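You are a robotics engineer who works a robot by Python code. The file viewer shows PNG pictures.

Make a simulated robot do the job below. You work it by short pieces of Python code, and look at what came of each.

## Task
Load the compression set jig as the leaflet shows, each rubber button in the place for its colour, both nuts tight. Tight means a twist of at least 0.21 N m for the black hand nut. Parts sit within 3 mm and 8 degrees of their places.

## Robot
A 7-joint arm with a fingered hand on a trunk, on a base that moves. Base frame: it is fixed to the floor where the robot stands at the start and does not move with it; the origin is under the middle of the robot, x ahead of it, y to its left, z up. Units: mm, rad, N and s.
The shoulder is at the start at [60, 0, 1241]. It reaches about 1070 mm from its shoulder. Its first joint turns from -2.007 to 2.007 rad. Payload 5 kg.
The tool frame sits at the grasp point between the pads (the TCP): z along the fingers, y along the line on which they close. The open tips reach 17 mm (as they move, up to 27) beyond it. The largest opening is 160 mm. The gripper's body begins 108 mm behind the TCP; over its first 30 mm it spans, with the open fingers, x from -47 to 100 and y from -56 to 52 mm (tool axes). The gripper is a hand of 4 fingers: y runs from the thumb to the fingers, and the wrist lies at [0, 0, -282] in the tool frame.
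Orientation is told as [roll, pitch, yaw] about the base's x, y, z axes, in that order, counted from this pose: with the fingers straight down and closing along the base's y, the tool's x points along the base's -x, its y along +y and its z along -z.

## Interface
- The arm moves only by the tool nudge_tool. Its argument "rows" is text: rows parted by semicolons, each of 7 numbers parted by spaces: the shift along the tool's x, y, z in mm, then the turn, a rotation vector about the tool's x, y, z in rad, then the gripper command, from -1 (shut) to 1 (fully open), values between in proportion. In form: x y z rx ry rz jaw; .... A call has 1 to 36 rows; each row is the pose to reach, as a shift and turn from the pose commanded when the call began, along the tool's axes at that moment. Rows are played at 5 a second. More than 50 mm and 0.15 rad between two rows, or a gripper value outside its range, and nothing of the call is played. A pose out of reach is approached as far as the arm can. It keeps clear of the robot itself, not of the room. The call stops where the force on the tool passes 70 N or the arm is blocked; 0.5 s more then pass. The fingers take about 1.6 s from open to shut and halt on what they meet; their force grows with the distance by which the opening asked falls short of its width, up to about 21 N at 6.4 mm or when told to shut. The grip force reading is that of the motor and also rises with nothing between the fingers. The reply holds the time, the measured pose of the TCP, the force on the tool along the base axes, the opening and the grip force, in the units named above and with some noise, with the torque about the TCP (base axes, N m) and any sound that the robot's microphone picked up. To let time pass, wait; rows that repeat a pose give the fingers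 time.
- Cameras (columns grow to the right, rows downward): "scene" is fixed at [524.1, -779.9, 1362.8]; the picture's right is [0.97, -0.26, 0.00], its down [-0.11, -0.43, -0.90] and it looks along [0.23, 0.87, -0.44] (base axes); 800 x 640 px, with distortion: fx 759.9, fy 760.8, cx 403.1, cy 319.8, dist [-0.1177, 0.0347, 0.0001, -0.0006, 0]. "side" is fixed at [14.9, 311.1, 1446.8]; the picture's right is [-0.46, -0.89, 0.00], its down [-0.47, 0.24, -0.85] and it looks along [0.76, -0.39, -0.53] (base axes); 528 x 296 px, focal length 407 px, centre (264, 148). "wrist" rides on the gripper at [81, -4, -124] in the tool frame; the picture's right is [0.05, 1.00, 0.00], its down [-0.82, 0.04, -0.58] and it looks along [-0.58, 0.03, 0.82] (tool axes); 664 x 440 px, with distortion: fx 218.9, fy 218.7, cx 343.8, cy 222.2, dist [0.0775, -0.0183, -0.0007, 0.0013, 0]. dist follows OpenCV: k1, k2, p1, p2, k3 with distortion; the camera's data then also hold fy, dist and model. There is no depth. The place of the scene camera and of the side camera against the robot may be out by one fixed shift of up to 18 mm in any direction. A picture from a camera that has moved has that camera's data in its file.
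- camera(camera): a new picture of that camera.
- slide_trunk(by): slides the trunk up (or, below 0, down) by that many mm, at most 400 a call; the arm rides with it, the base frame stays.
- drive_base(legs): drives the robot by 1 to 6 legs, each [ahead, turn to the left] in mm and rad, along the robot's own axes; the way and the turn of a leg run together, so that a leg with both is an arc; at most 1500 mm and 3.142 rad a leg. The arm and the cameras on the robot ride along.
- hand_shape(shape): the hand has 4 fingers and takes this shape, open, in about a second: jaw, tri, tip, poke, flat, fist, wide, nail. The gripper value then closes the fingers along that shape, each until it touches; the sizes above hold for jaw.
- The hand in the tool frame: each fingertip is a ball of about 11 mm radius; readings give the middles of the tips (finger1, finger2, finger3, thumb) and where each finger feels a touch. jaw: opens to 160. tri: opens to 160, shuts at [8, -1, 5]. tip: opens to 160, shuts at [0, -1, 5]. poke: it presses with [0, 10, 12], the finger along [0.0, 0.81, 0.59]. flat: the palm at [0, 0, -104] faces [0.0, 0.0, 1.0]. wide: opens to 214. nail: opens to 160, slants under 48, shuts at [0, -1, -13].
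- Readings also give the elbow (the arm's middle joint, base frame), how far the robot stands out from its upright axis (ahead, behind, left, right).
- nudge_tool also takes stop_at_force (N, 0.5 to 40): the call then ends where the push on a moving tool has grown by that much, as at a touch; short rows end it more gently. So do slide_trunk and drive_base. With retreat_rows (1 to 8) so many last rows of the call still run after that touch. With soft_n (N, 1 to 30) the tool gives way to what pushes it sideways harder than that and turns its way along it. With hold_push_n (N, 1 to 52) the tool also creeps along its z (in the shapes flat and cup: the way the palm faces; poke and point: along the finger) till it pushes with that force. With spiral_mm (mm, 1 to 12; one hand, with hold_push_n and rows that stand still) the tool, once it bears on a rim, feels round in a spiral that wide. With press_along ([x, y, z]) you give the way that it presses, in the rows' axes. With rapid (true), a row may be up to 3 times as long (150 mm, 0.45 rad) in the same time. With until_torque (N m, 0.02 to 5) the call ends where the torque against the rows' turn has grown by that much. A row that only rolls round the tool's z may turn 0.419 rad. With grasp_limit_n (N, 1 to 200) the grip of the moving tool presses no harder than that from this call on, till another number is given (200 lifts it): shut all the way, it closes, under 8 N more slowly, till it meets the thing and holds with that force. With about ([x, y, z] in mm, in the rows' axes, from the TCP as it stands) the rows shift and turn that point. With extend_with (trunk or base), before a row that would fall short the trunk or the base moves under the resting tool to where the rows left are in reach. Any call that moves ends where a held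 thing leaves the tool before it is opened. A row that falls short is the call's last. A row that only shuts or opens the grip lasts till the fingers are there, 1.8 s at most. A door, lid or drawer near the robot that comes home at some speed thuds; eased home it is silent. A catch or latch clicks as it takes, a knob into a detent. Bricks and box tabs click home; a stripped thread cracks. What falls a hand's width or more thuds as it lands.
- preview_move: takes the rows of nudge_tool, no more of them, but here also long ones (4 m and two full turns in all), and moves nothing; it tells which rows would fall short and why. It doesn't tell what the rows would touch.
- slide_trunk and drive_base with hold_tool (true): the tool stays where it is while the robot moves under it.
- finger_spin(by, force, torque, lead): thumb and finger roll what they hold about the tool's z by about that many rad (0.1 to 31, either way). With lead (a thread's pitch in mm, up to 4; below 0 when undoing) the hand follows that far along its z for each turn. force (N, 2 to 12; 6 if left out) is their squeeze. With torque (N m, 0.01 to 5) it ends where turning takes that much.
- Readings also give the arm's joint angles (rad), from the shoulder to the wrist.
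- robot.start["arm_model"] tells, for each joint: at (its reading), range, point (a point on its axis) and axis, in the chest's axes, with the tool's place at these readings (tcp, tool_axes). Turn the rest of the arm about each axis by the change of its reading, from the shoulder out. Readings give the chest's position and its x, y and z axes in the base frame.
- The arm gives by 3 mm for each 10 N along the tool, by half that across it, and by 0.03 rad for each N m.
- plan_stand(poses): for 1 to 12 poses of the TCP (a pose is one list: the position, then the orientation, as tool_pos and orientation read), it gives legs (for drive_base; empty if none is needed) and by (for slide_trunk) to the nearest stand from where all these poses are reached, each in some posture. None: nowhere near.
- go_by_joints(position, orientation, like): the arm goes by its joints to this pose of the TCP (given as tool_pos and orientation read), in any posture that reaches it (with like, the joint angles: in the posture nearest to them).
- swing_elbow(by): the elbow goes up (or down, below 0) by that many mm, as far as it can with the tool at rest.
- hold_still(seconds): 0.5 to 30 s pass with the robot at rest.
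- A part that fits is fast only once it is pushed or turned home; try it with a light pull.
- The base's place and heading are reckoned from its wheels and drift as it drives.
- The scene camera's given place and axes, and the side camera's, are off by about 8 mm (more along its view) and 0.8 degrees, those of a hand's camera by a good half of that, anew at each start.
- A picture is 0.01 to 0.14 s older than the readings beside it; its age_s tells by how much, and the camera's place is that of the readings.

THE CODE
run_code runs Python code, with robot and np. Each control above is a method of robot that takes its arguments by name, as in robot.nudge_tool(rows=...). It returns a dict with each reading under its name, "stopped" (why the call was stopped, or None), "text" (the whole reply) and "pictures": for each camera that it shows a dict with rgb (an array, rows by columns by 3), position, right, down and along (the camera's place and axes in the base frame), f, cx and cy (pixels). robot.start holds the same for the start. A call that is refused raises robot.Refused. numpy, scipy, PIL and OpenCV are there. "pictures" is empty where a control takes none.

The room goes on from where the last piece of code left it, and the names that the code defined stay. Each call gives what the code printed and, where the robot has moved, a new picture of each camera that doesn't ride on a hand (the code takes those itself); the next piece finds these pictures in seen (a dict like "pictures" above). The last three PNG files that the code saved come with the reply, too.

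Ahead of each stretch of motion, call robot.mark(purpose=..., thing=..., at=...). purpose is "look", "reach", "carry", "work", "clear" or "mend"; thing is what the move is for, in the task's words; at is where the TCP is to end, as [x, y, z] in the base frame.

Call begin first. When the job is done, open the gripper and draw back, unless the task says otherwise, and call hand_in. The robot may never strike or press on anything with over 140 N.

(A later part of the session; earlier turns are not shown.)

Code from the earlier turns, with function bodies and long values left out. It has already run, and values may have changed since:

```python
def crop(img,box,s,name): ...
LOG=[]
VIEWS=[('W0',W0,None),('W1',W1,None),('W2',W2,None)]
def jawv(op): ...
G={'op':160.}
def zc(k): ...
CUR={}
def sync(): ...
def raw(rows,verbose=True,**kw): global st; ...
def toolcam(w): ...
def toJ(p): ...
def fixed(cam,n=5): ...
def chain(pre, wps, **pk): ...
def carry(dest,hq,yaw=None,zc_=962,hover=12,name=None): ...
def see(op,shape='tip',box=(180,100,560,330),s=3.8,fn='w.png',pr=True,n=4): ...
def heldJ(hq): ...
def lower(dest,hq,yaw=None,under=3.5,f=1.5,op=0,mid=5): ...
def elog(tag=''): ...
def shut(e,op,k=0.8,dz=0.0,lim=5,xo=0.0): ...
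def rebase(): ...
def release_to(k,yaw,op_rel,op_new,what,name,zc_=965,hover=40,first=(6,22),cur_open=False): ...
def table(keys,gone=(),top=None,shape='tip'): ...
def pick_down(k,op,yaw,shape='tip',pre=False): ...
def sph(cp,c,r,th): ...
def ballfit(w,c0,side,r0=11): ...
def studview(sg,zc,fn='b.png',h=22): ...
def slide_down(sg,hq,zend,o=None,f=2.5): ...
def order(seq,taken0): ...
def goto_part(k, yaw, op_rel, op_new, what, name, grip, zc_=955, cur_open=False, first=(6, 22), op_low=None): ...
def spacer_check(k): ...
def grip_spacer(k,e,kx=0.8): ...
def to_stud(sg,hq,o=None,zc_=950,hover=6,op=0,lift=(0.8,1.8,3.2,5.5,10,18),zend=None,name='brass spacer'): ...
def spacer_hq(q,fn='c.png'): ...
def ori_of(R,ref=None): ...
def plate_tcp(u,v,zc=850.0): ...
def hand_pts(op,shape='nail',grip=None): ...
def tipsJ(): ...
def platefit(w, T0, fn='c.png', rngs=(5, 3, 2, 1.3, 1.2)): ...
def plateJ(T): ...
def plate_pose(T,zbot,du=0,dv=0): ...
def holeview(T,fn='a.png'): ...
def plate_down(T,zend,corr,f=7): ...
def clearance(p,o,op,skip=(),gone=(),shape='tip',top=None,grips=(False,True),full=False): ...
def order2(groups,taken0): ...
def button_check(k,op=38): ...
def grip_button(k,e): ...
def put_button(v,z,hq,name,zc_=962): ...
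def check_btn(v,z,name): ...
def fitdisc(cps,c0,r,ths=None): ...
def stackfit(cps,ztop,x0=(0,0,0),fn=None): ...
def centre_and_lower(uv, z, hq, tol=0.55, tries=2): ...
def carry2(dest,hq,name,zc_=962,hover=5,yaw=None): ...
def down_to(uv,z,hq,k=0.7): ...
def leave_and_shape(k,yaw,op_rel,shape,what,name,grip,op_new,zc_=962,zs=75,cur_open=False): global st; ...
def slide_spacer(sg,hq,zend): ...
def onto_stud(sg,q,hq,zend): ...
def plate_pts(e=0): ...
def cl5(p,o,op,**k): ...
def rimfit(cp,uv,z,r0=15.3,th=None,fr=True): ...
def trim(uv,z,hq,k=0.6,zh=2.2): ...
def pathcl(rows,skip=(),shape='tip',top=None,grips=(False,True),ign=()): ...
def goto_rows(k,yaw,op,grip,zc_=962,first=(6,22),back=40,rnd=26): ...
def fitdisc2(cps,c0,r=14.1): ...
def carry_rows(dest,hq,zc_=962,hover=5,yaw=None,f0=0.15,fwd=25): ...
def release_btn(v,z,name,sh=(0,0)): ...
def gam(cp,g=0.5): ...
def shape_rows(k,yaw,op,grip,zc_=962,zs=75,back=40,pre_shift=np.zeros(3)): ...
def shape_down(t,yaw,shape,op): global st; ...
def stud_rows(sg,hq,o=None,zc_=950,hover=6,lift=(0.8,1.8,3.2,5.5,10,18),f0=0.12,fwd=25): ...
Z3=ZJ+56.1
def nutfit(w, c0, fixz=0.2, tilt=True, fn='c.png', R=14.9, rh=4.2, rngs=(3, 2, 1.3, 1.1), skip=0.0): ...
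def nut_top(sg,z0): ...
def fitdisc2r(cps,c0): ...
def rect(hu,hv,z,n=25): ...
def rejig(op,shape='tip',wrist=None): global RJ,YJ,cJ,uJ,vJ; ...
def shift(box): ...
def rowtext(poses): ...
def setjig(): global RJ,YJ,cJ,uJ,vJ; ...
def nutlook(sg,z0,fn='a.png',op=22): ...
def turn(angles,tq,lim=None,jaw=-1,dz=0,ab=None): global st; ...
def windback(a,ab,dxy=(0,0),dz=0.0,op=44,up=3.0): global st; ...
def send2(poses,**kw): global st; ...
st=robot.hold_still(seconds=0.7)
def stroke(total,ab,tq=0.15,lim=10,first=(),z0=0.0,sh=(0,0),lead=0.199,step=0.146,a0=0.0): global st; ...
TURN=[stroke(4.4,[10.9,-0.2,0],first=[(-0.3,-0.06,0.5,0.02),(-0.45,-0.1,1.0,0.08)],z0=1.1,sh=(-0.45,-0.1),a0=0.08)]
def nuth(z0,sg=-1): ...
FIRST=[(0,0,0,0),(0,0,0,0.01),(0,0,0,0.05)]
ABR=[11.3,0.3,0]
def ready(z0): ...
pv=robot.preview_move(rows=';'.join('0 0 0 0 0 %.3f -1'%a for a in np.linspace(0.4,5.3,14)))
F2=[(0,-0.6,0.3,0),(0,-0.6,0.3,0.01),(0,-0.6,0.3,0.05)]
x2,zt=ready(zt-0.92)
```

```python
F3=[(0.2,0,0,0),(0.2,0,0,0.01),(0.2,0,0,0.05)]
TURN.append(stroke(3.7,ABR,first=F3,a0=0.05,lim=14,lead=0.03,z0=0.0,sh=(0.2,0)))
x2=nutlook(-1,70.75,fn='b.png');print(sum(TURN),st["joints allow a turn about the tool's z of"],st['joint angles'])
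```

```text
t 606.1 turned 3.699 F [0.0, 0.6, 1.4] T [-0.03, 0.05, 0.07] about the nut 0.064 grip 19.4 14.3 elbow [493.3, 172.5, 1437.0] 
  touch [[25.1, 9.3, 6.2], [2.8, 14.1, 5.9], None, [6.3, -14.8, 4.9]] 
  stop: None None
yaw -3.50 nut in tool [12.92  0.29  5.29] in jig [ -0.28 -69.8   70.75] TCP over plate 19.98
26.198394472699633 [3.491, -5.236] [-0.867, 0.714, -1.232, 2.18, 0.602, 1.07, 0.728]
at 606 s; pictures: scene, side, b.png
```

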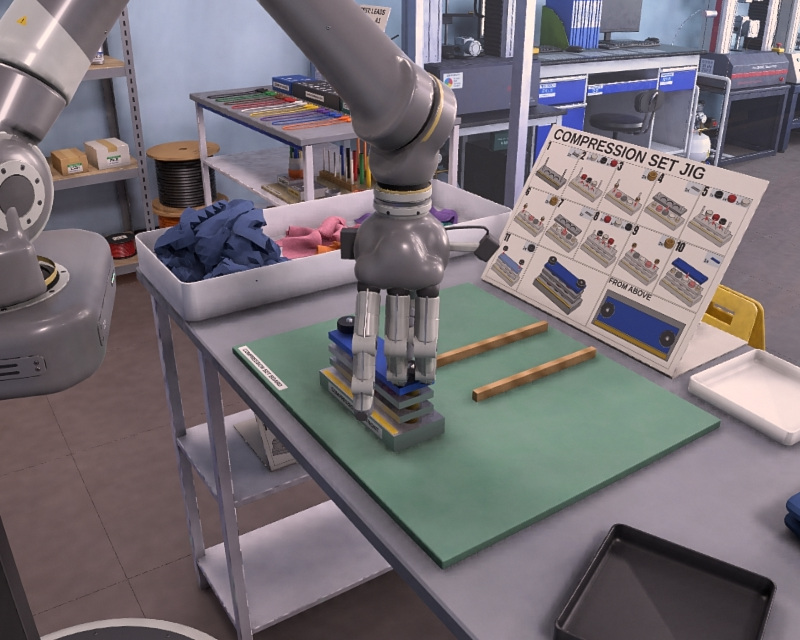

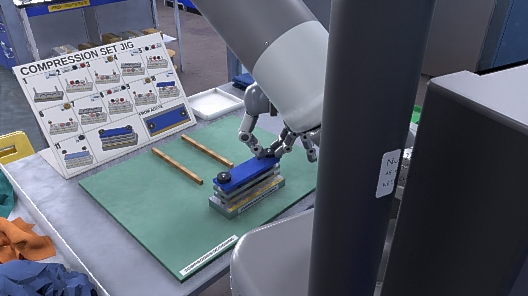

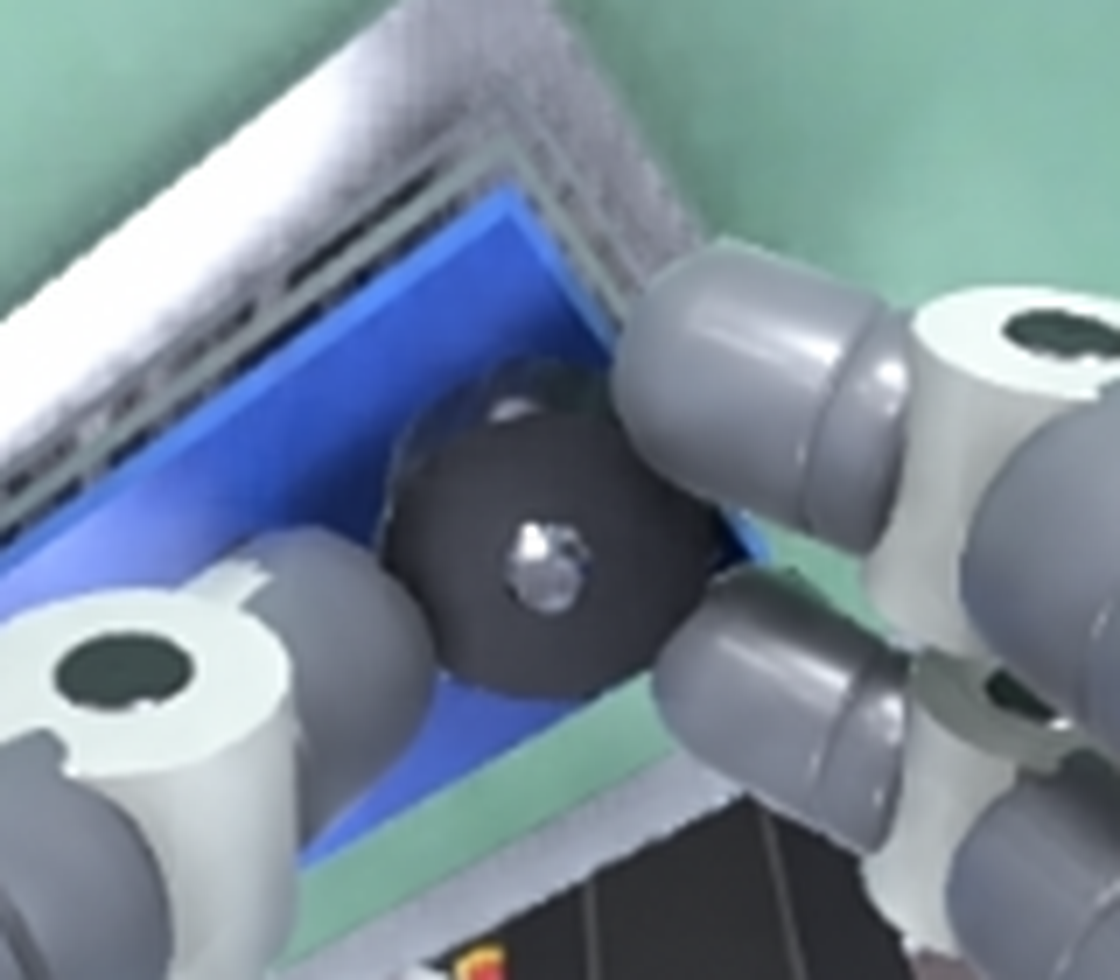

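```python
y0=CUR['o'][2]
turn(list(0.06*np.arange(1,27)),0.2,lim=16,dz=-0.4,ab=ABR);TURN.append(y0-CUR['o'][2])
x2=nutlook(-1,70.5,fn='b.png');print(sum(TURN),st["joints allow a turn about the tool's z of"],st['joint angles'])
```

```text
t 612.4 turned 1.559 F [-0.1, 2.9, 0.3] T [0.03, -0.09, 0.05] about the nut 0.063 grip 18.7 16.0 elbow [522.6, 266.7, 1323.5] 
  touch [[24.5, 10.3, 5.7], [3.8, 15.5, 5.4], None, [2.3, -11.8, 6.9]] 
  stop: None None
yaw -5.06 nut in tool [11.89  1.67  8.3 ] in jig [  0.04 -69.7   70.51] TCP over plate 22.8
27.757070127623567 [1.92, -6.283] [-0.96, 1.098, -1.489, 2.14, 0.777, 1.494, 1.951]
at 612 s; pictures: scene, side, b.png
```

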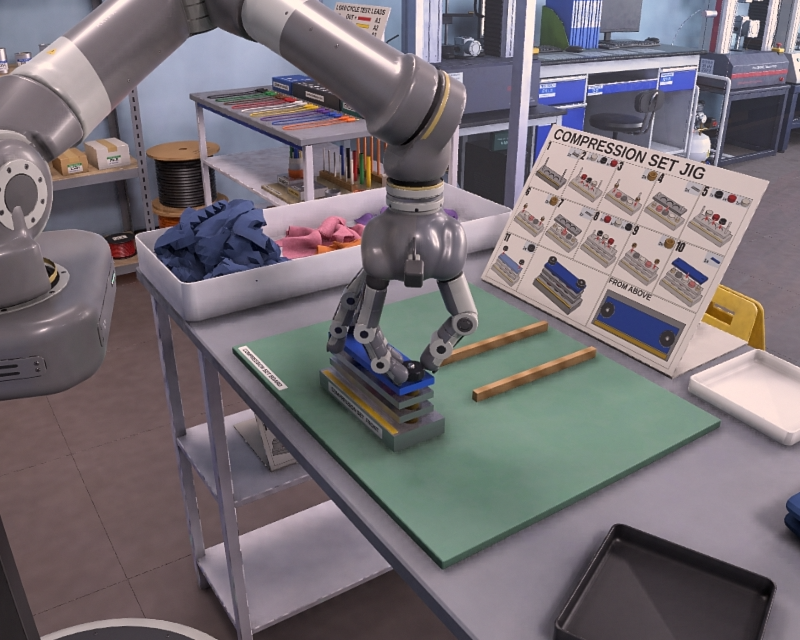

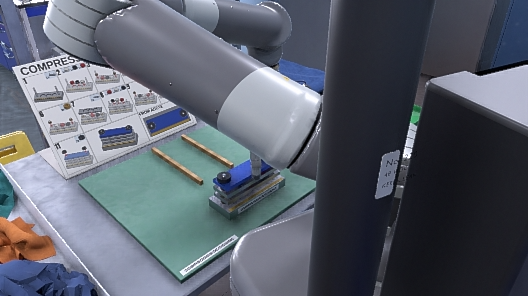

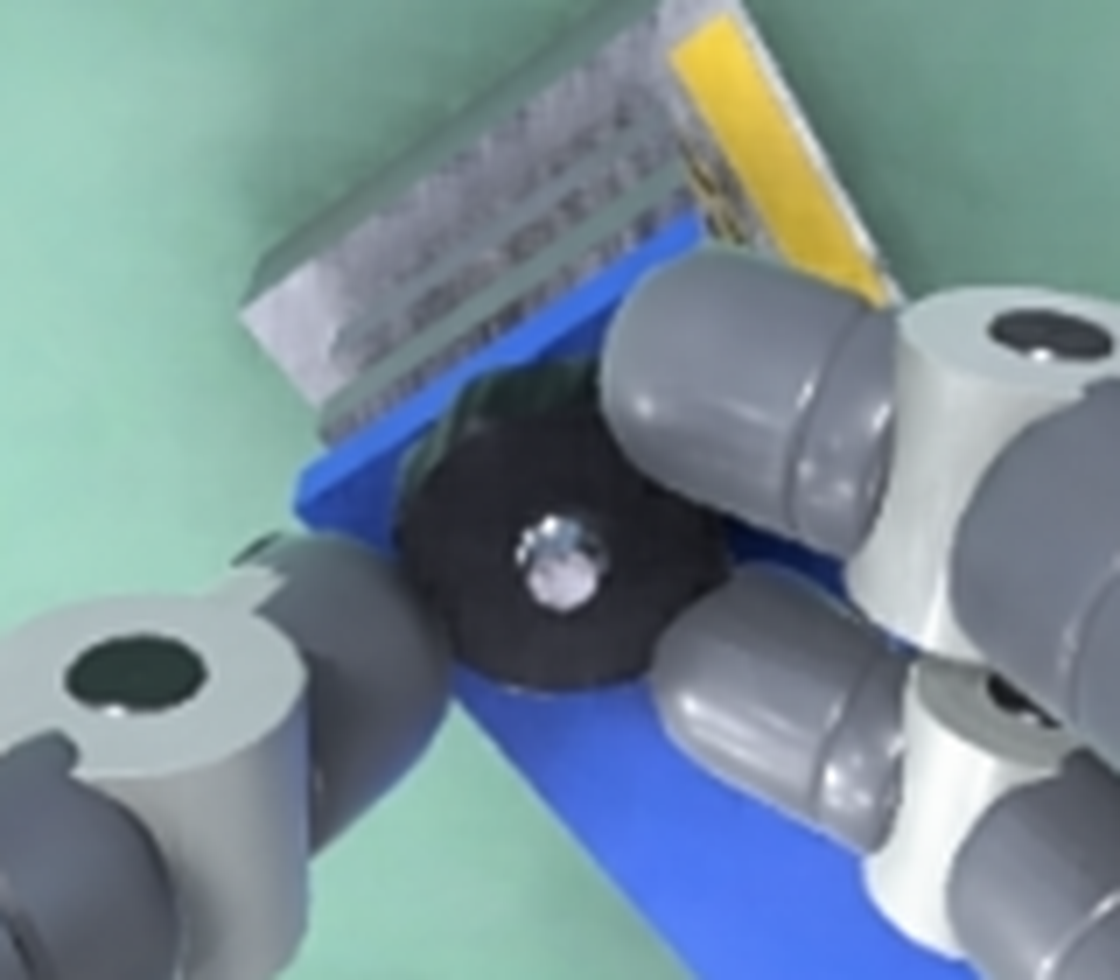

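```python
print(st['tool_pos'],st['chest position'],st['trunk travel left (down, up)']);elog()
sc=fixed('scene',8);crop(sc['rgb'],(370,330,460,420),10,'c.png')
for (r,p,Rr,_) in LOG[-3:]: print(r['tool_pos'],r['chest position'])
```

```text
[731.2, -55.2, 935.5] [233.0, 2.0, 1149.8] [-760.0, 230.0]
 cmd [728.9 -55.9 933.2] seen-cmd [-0.11  1.41  0.74] [ 0.006 -0.007  0.003] tool_pos-cmd [2.3 0.7 2.3]
[736.2, -63.1, 949.7] [233.7, 2.1, 1150.7]
[735.2, -64.4, 943.5] [233.6, 2.2, 1150.7]
[736.1, -62.6, 937.8] [233.8, 2.0, 1150.7]
at 612 s; pictures: scene, side, c.png
```

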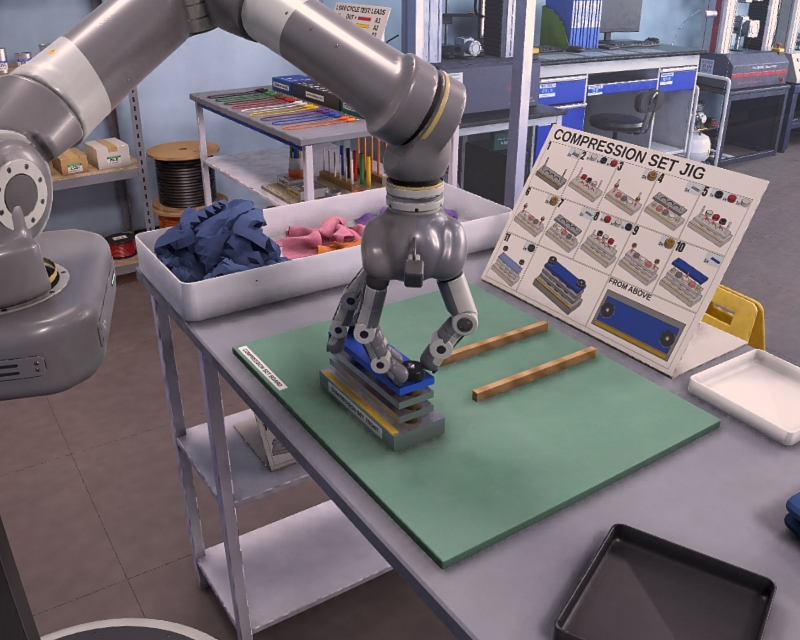

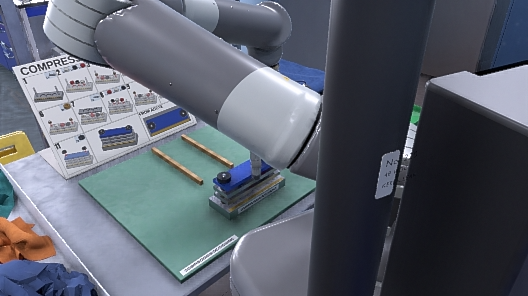

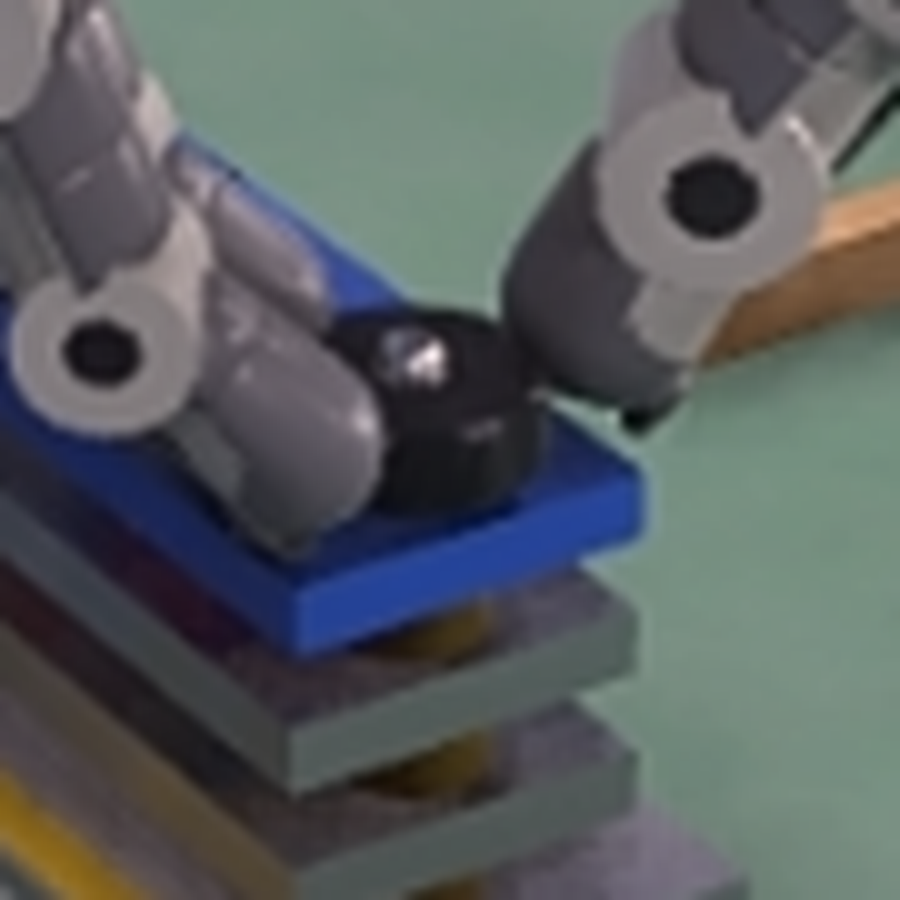

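```python
windback(3.0,ABR,dz=0.3)
x2=nutlook(-1,70.5,op=44);q=nuth(70.5)[0];print('   nut top',toJ(q[:3]).round(2),q[3:5].round(3));elog()
sc=fixed('scene',8);crop(sc['rgb'],(330,300,460,420),7,'c.png')
```

```text
t 618.5 None [0.2, -0.2, 0.5] None [474.3, 85.4, 1483.0]
yaw -2.06 nut in tool [12.35  0.58  6.57] in jig [ -0.21 -68.92  70.51] TCP over plate 21.01
   nut top [ -0.34 -70.09  70.57] [-0.019  0.013]
 cmd [719.2 -76.3 933.4] seen-cmd [-2.72  1.2  -1.19] [-0.001  0.002 -0.001] tool_pos-cmd [ 0.2  0.8 -0.2]
at 619 s; pictures: scene, side, a.png, c.png
```

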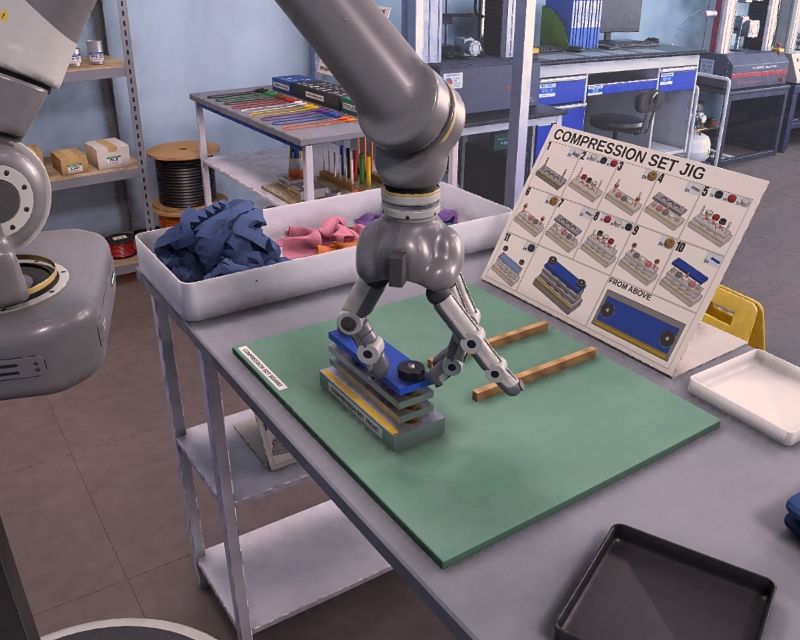

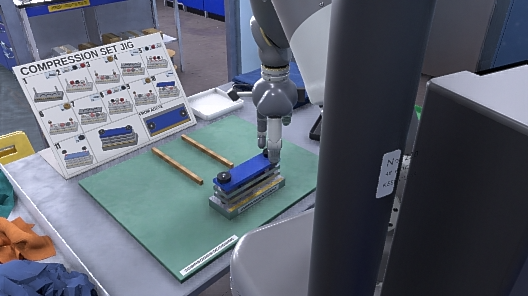

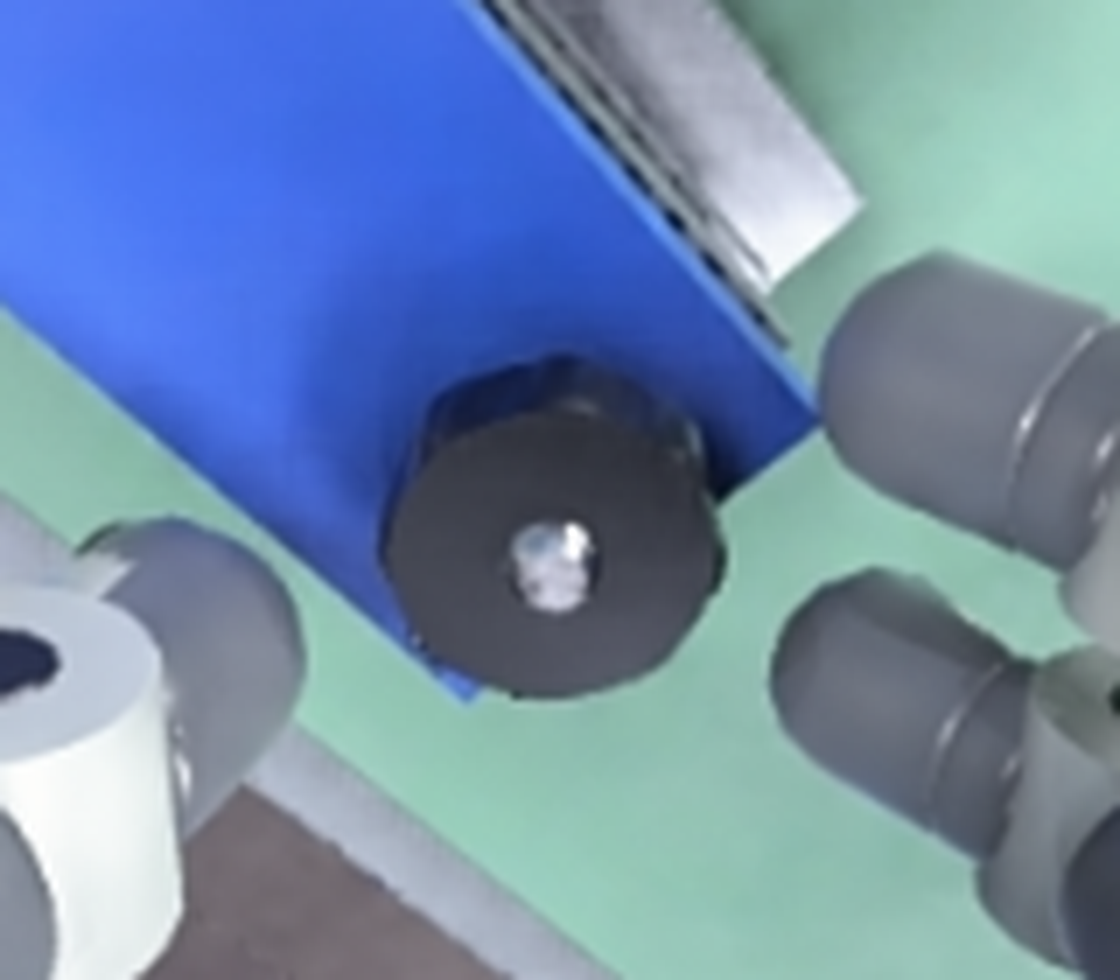

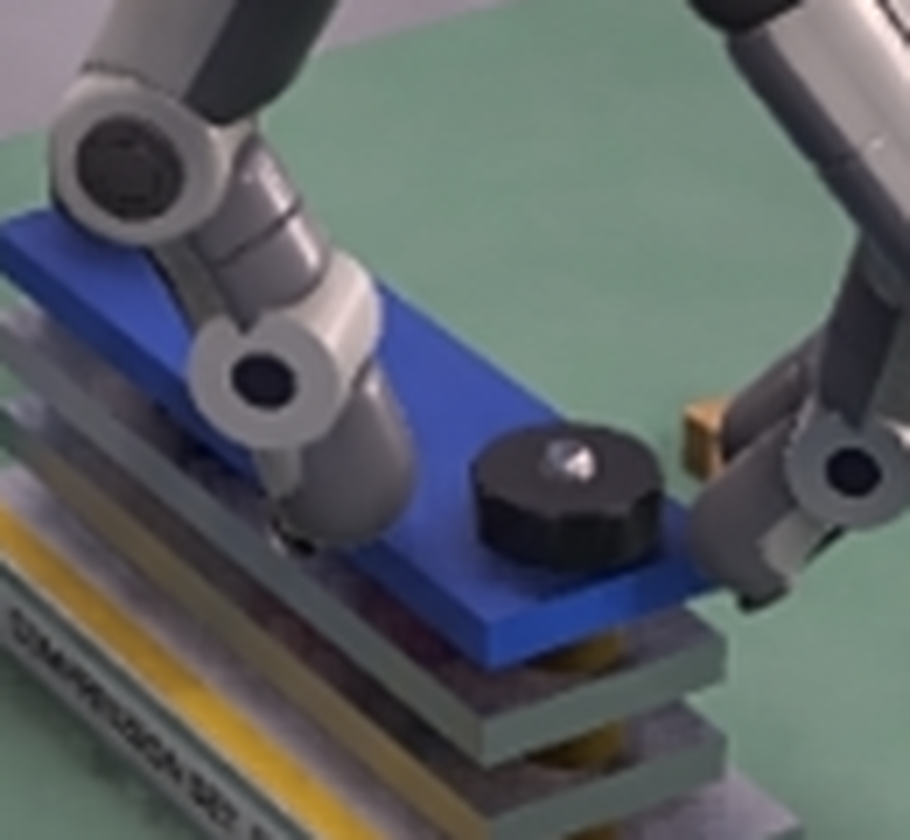

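```python
y0=CUR['o'][2]
rows=['0 0 0.2 0 0 0 -1','0 0 0.3 0 0 0.005 -1','0 0 0.3 0 0 0.015 -1']+['0 0 0.3 0 0 %.3f -1'%a for a in 0.04+0.05*np.arange(0,30)]
st=robot.nudge_tool(rows=';'.join(rows),about=ABR,grasp_limit_n=18,until_torque=0.2)
yn=st['orientation'][2];yn+=2*np.pi*np.round((y0-0.7-yn)/(2*np.pi));CUR['yt']=yn;G['op']=0;sync();TURN.append(y0-CUR['o'][2])
def TQ():
    r_=CUR['R']@np.array(ABR);return st['torque'][2]-np.cross(r_/1000,st['ft_force'])[2]
print(st['text']);print('turned',TURN[-1],'Tz',TQ())
x2=nutlook(-1,70.5,fn='b.png')
```

```text
time_s: 621.4
tool_pos: [716.7, -75.6, 934.0]
orientation: [-0.004, -0.005, -2.22]
ft_force: [-0.1, -0.4, -0.1]
torque: [-0.01, 0.01, 0.13]
opening: 16.2
finger_force: 18.1
shape: tri
fingertips: [[30.3, 14.4, 6.2], [-0.2, 20.6, 6.3], [-30.3, 105.8, -1.3], [0.1, -21.8, 4.4]]
touch: [[24.1, 11.6, 5.4], [1.7, 13.1, 6.2], -, [4.6, -11.8, 5.1]]
joint angles: [-0.613, 0.496, -0.916, 2.161, 0.347, 0.88, -0.264]
elbow: [482.0, 92.6, 1482.9]
joints allow a turn about the tool's z of: [4.712, -3.84]
trunk travel left (down, up): [-760.0, 230.0]
robot x, y, heading: [231.7, -0.0, 0.0]
stands out: [568.0, 302.0, 345.0, 345.0]
chest position: [232.7, 1.5, 1150.2]
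chest axes: [[1.0, 0.0026, 0.0], [-0.0026, 1.0, -0.0001], [0.0, 0.0001, 1.0]]
stopped in row 8: the torque grew by the amount asked; the commanded pose is now the measured one
turned 0.16022540050228073 Tz 0.13195452289974832
yaw -2.22 nut in tool [12.45  0.38  6.99] in jig [ -0.46 -69.09  70.51] TCP over plate 21.48
at 621 s; pictures: scene, side, b.png
```

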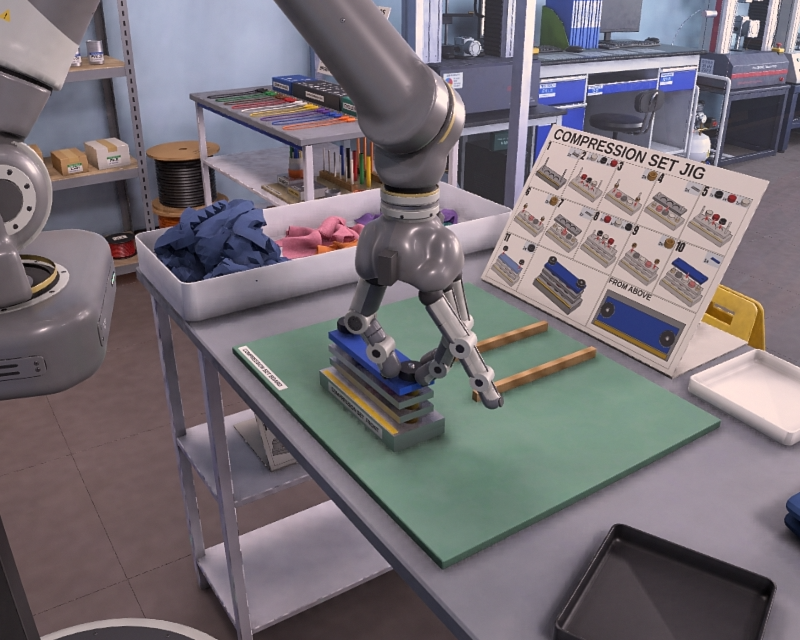

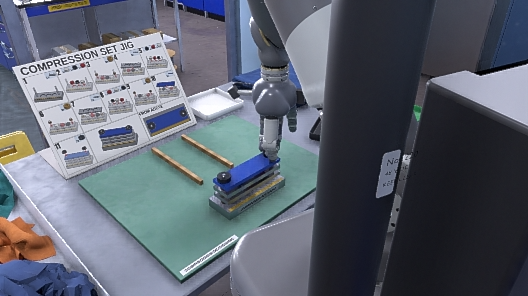

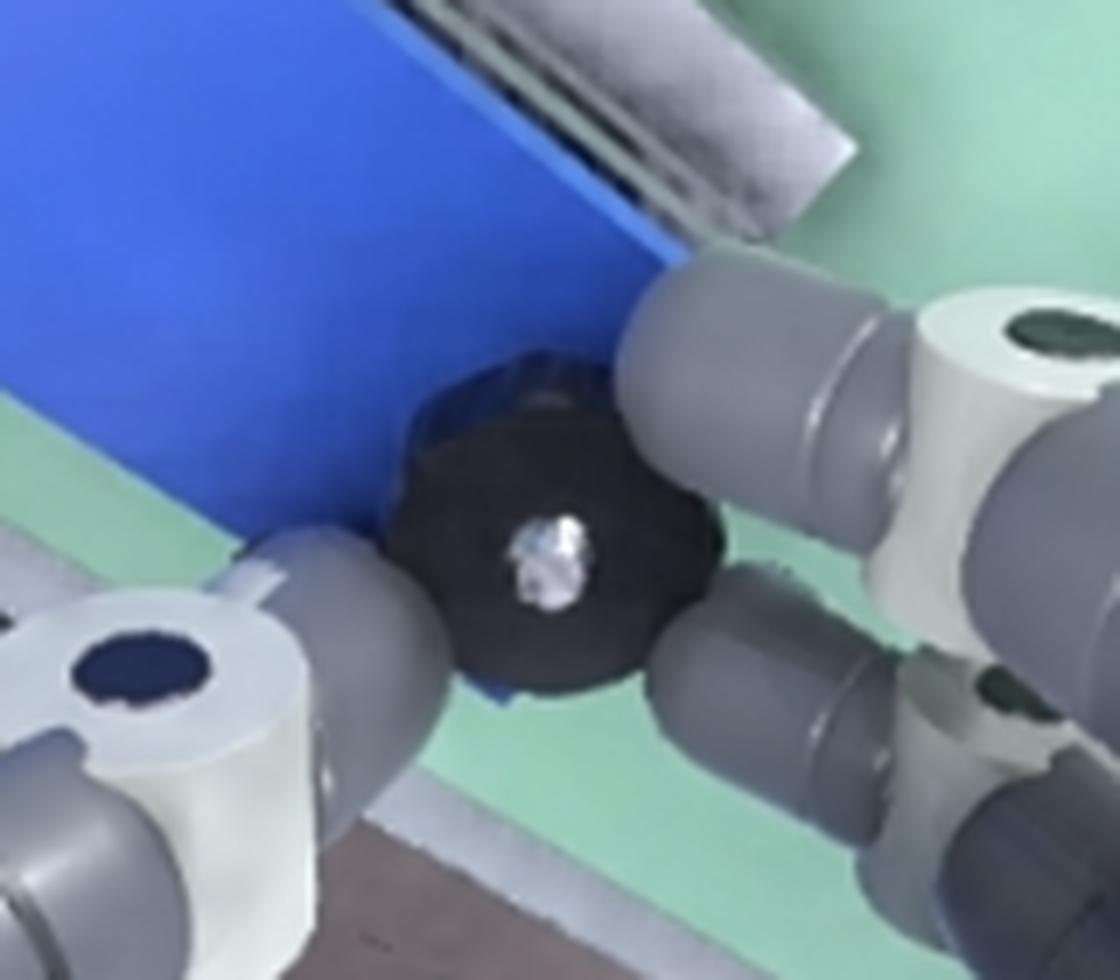

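```python
y0=CUR['o'][2]
Tz=turn([0.02,0.04,0.06,0.08,0.10,0.12,0.12,0.12],0.3,lim=21,dz=0.8,ab=ABR);TURN.append(y0-CUR['o'][2])
print(st['text'])
x2=nutlook(-1,70.45,fn='b.png')
```

```text
t 623.5 turned 0.124 F [-3.4, -2.7, 3.7] T [0.01, -0.02, 0.16] about the nut 0.155 grip 16.2 20.8 elbow [478.9, 100.0, 1475.9] 
  touch [[25.6, 9.4, 6.4], [4.8, 13.2, 5.4], None, [5.3, -13.5, 4.7]] 
  stop: None None
time_s: 623.5
tool_pos: [716.6, -75.1, 932.7]
orientation: [-0.002, -0.005, -2.346]
ft_force: [-3.4, -2.7, 3.7]
mean force: [-2.56, -2.4, 2.16]
torque: [0.01, -0.02, 0.16]
opening: 16.2
finger_force: 20.8
shape: tri
fingertips: [[30.3, 14.4, 6.2], [0.6, 20.3, 6.1], [-30.2, 105.0, 0.6], [0.3, -20.3, 4.0]]
touch: [[25.6, 9.4, 6.4], [4.8, 13.2, 5.4], -, [5.3, -13.5, 4.7]]
joint angles: [-0.635, 0.51, -0.944, 2.164, 0.372, 0.888, -0.166]
elbow: [478.9, 100.0, 1475.9]
joints allow a turn about the tool's z of: [4.538, -4.014]
trunk travel left (down, up): [-760.0, 230.0]
robot x, y, heading: [231.6, -0.0, -0.002]
stands out: [562.0, 302.0, 345.0, 345.0]
chest position: [232.2, 1.3, 1150.2]
chest axes: [[1.0, 0.0025, 0.0004], [-0.0025, 1.0, 0.0001], [-0.0004, -0.0001, 1.0]]
yaw -2.34 nut in tool [13.25 -0.15  7.67] in jig [ -0.82 -70.49  70.47] TCP over plate 22.11
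at 624 s; pictures: scene, side, b.png
```

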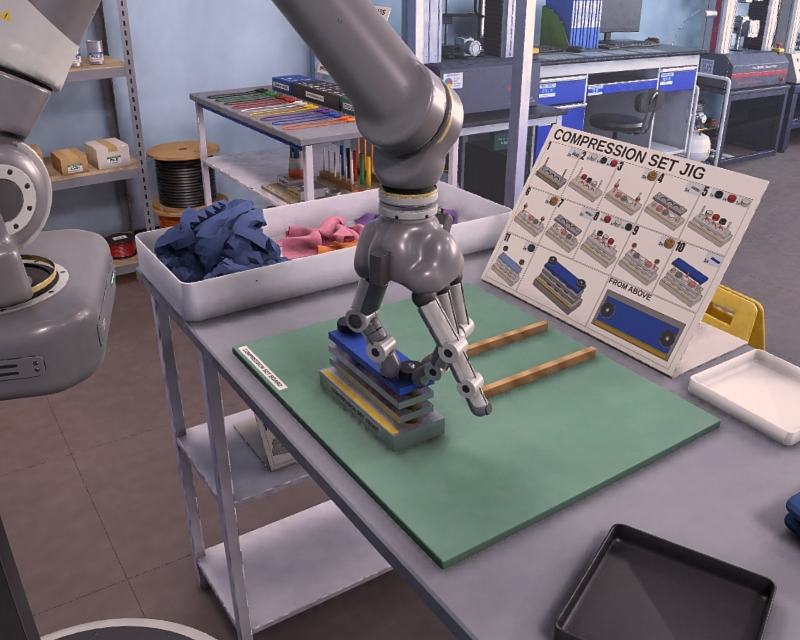

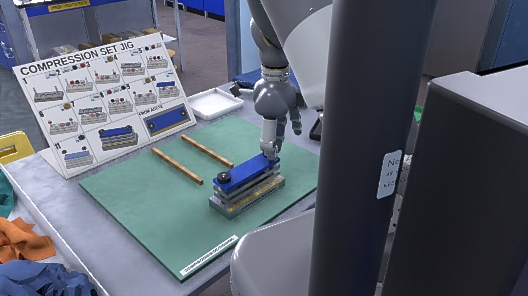

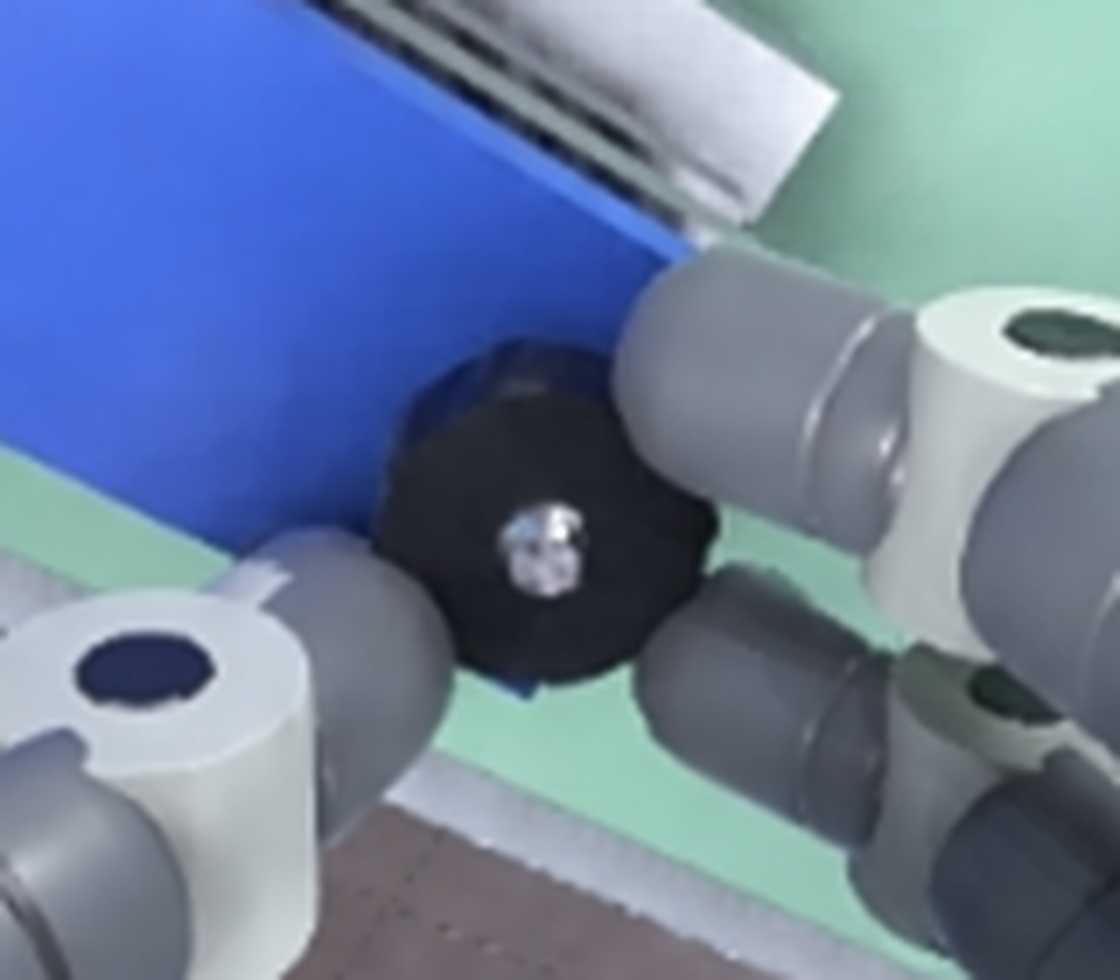

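```python
rejig(22,shape='jaw')
x2=nutlook(-1,70.45,fn='b.png')
for v in VIEWS[-8:]:
    print(v[0],v[2]['pos'] if isinstance(v[2],dict) else v[2], v[2]['ori'] if isinstance(v[2],dict) else '')
sc=fixed('scene',8);crop(sc['rgb'],(350,320,460,420),9,'c.png')
# earlier wrist views of the left nut's final grip, for comparison
names=[v[0] for v in VIEWS];print(names[-60:])
```

```text
jig [700.767   0.975   0.324] moved [-0.353 -0.008  0.001] since start [ 1.802 -0.193  0.001]
yaw -2.34 nut in tool [14.09 -0.02  7.42] in jig [ -0.06 -70.27  70.46] TCP over plate 21.86
W171 [720.545 -53.424 930.337] [ 0.003  0.002 -4.454]
W172 [736.403 -63.116 931.403] [-0.002 -0.002  0.199]
W173 [711.817 -59.764 931.21 ] [ 0.001 -0.003 -3.5  ]
W174 [729.637 -54.185 933.819] [-0.006 -0.006 -5.058]
W175 [716.452 -75.013 930.894] [-0.    -0.002 -2.062]
W176 [714.73  -74.314 931.781] [-0.002 -0.006 -2.222]
W177 [713.316 -74.685 930.759] [-0.001 -0.004 -2.344]
W179 [713.582 -75.685 933.293] [-0.001 -0.005 -2.344]
['W118', 'W119', 'W120', 'W121', 'W122', 'W123', 'W124', 'W125', 'W126', 'W127', 'W128', 'W129', 'W130', 'W131', 'W132', 'W133', 'W134', 'W135', 'W136', 'W137', 'W138', 'W139', 'W141', 'W142', 'W143', 'W144', 'W145', 'W146', 'W147', 'W148', 'W149', 'W150', 'W151', 'W152', 'W153', 'W154', 'W155', 'W156', 'W157', 'W158', 'W159', 'W160', 'W161', 'W162', 'W163', 'W164', 'W165', 'W166', 'W167', 'W168', 'W169', 'W170', 'W171', 'W172', 'W173', 'W174', 'W175', 'W176', 'W177', 'W179']
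at 624 s; pictures: b.png, c.png
```

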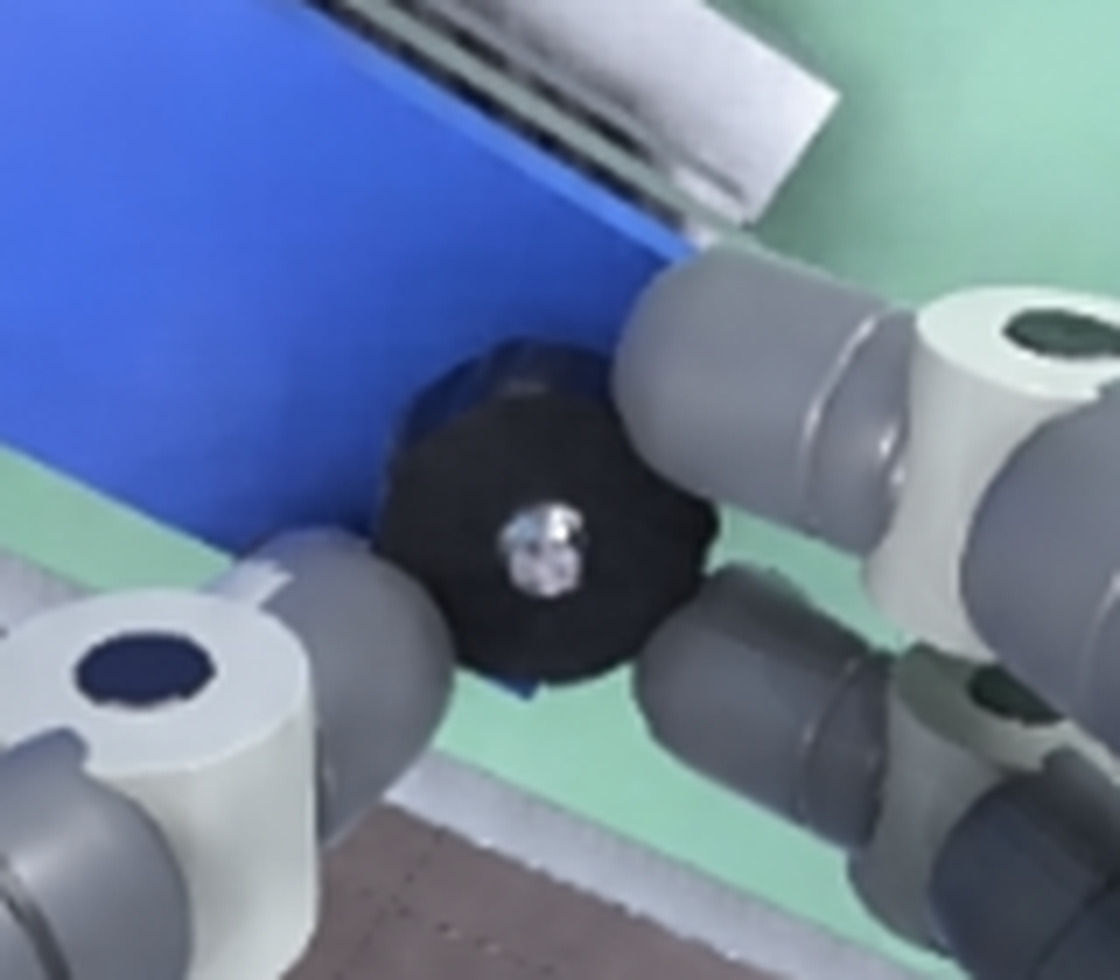

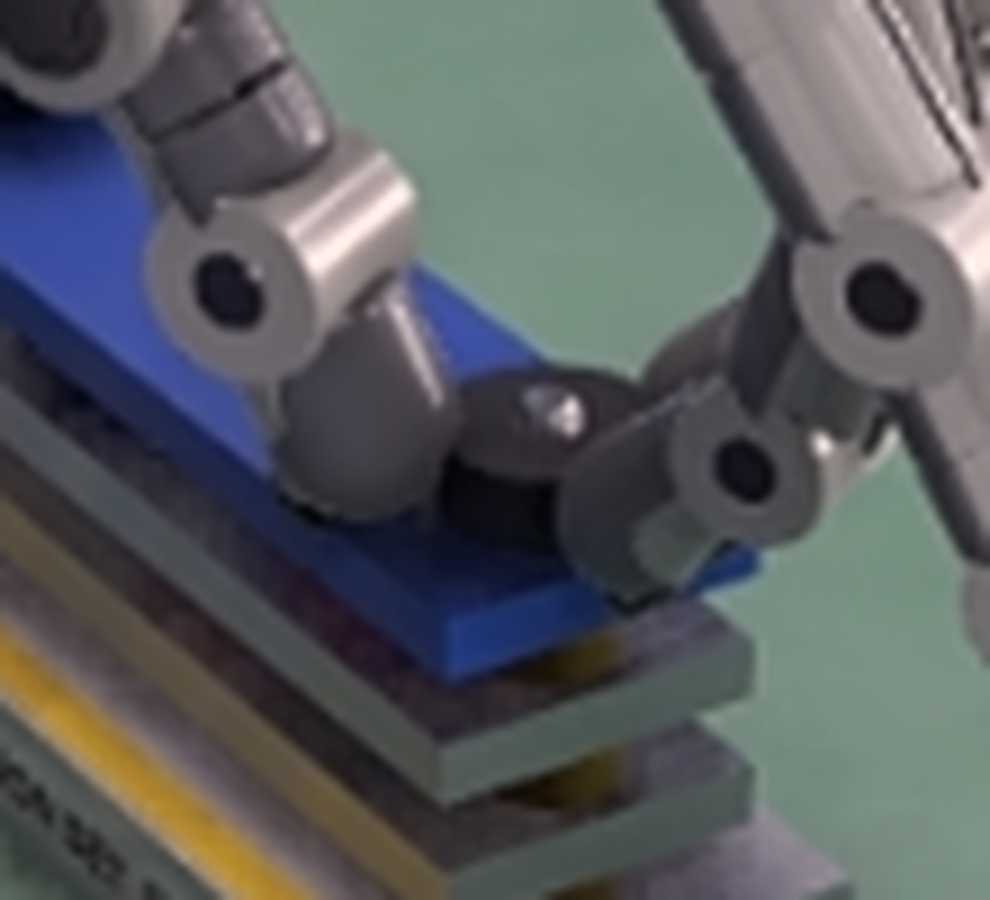

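```python
from PIL import Image, ImageDraw
sel=[v for v in VIEWS if v[0] in ['W%d'%i for i in range(141,153)]]
ims=[]
for v in sel:
    im=Image.fromarray(v[1]['rgb']).crop((290,140,410,240)).resize((480,400),Image.BICUBIC);d=ImageDraw.Draw(im);d.text((5,5),'%s %s %s'%(v[0],np.round(v[2]['pos'],1),np.round(v[2]['ori'][2],2)),fill=(255,0,0));ims.append(im)
W=Image.new('RGB',(480*4,400*3))
for i,im in enumerate(ims): W.paste(im,(480*(i%4),400*(i//4)))
W.save('a.png')
```

```text
at 624 s; pictures: a.png
```

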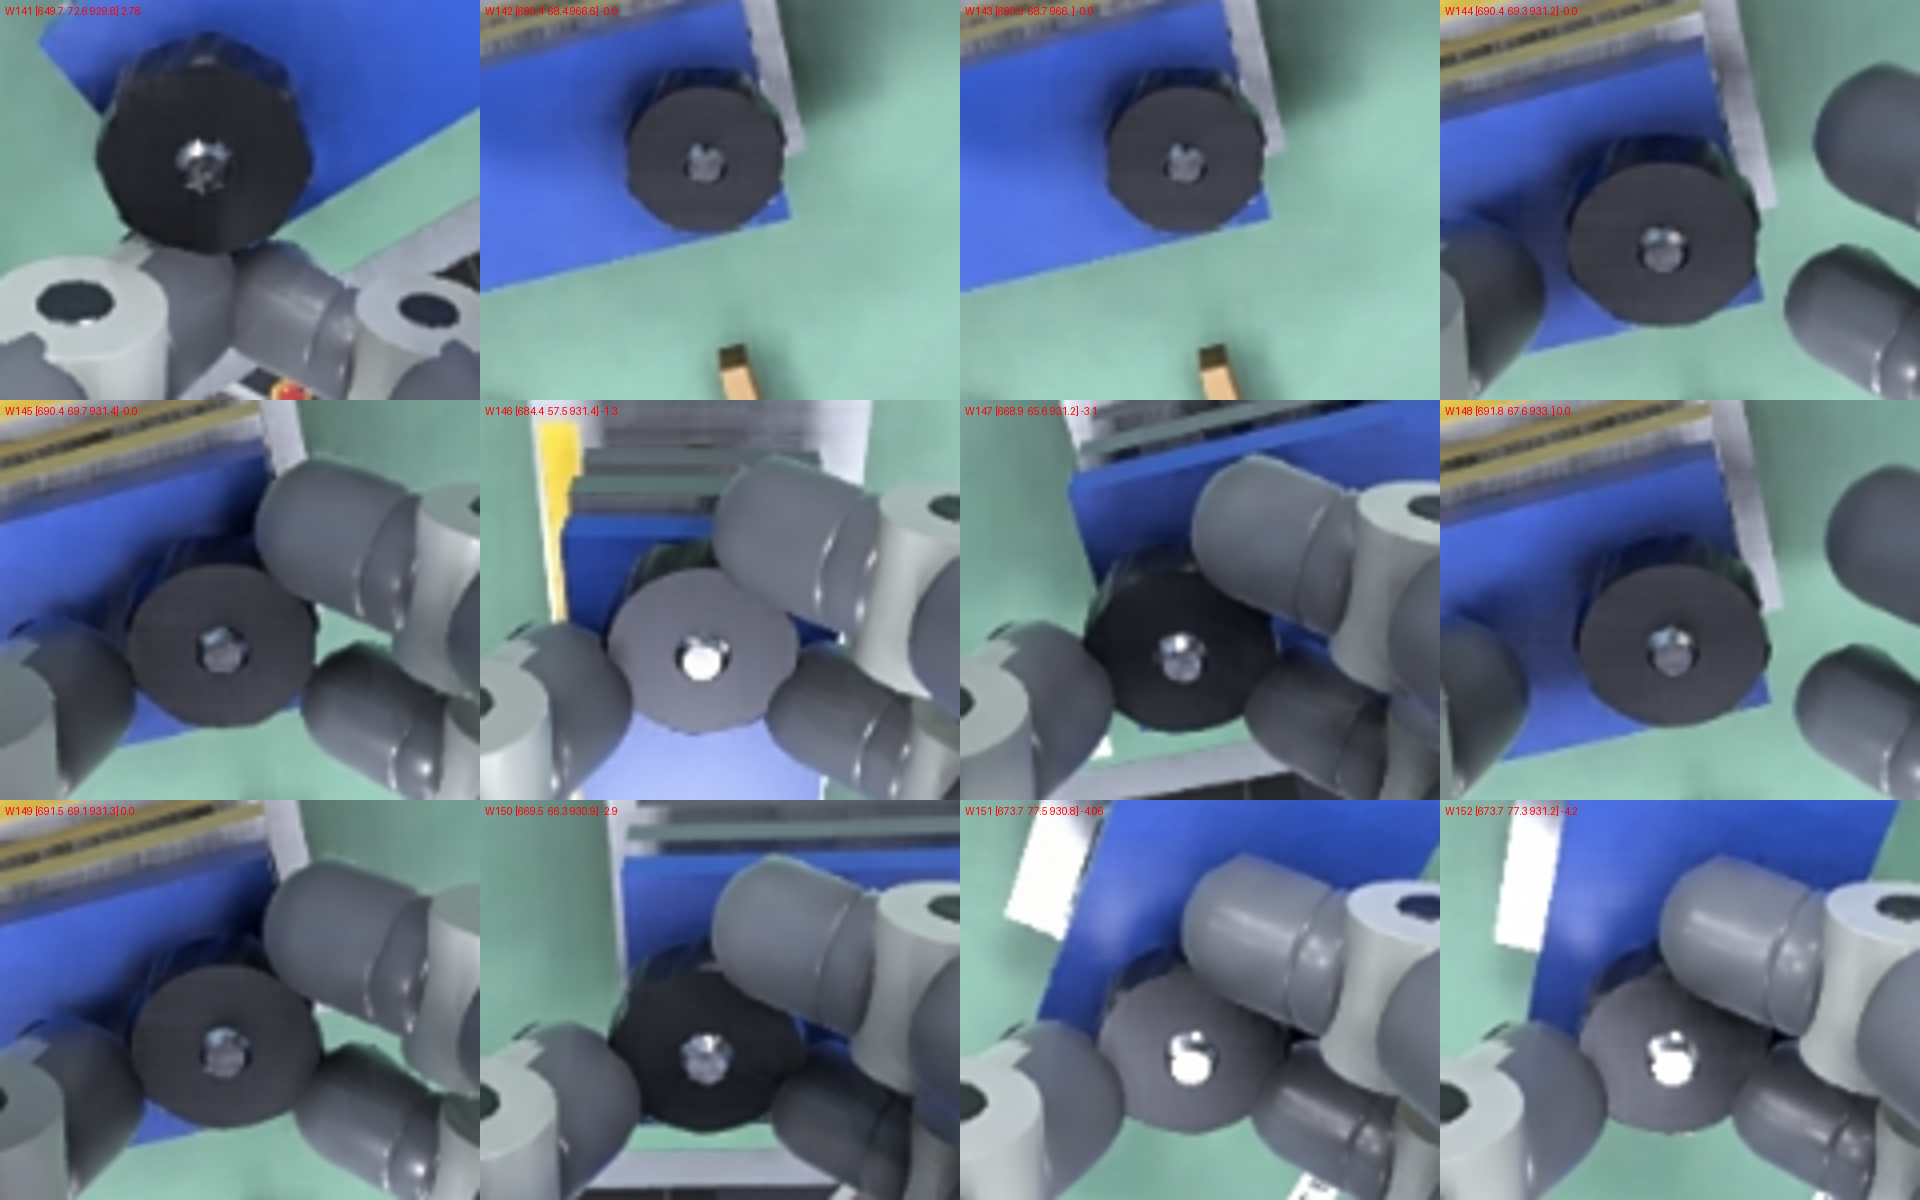

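```python
w=VIEWS[-1][1];tc=toolcam(w)
v152=[v for v in VIEWS if v[0]=='W152'][0][1]
xl=nutfit(v152,np.array([9.5,0,5.7]),fixz=0.1,tilt=False,fn='c.png',rngs=(3,2,1.3,1.1),skip=0.3);print('left final grip',xl[:3])
robot.mark(purpose='mend',thing='right black hand nut (grip slipped)',at=[float(v) for v in (CUR['p']+CUR['R']@np.array([3.4,0,0.8])).round(1)])
j=jawv(36)
raw('0 0 0 0 0 0 %.4f;1.7 0 0.1 0 0 0 %.4f;3.2 0 0.2 0 0 0 %.4f;3.2 0 0.2 0 0 0 %.4f'%(j,j,j,j))
x2=nutlook(-1,70.45,fn='b.png',op=36);elog();q=nuth(70.5)[0];print('   nut top',toJ(q[:3]).round(2),q[3:5].round(3))
```

```text
left final grip [10.095  0.38   5.698]
t 626.0 pos [718.1, -72.1, 933.0] ori [-0.002, -0.005, -2.346] F [0.0, 0.3, -0.2] T [0.0, 0.02, 0.0] open 37.2 ff 0.1 stop None
   tips [[30.5, 29.2, 6.2], [0.2, 29.2, 6.1], [-29.7, 118.3, -8.9], [0.3, -30.0, 3.5]]
   > joints allow a turn about the tool's z of: [4.538, -4.014]
   cam pose [716.9 -70.9 930.9] [-0.003 -0.003 -2.346]
yaw -2.34 nut in tool [9.76 0.43 6.24] in jig [  0.11 -70.02  70.46] TCP over plate 20.64
 cmd [718.1 -71.5 931.3] seen-cmd [-2.06 -0.54  0.57] [-0.001 -0.     0.003] tool_pos-cmd [-0.  -0.6  1.7]
   nut top [  2.35 -66.58  68.15] [-0.022  0.013]
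at 626 s; pictures: scene, side, c.png, b.png
```

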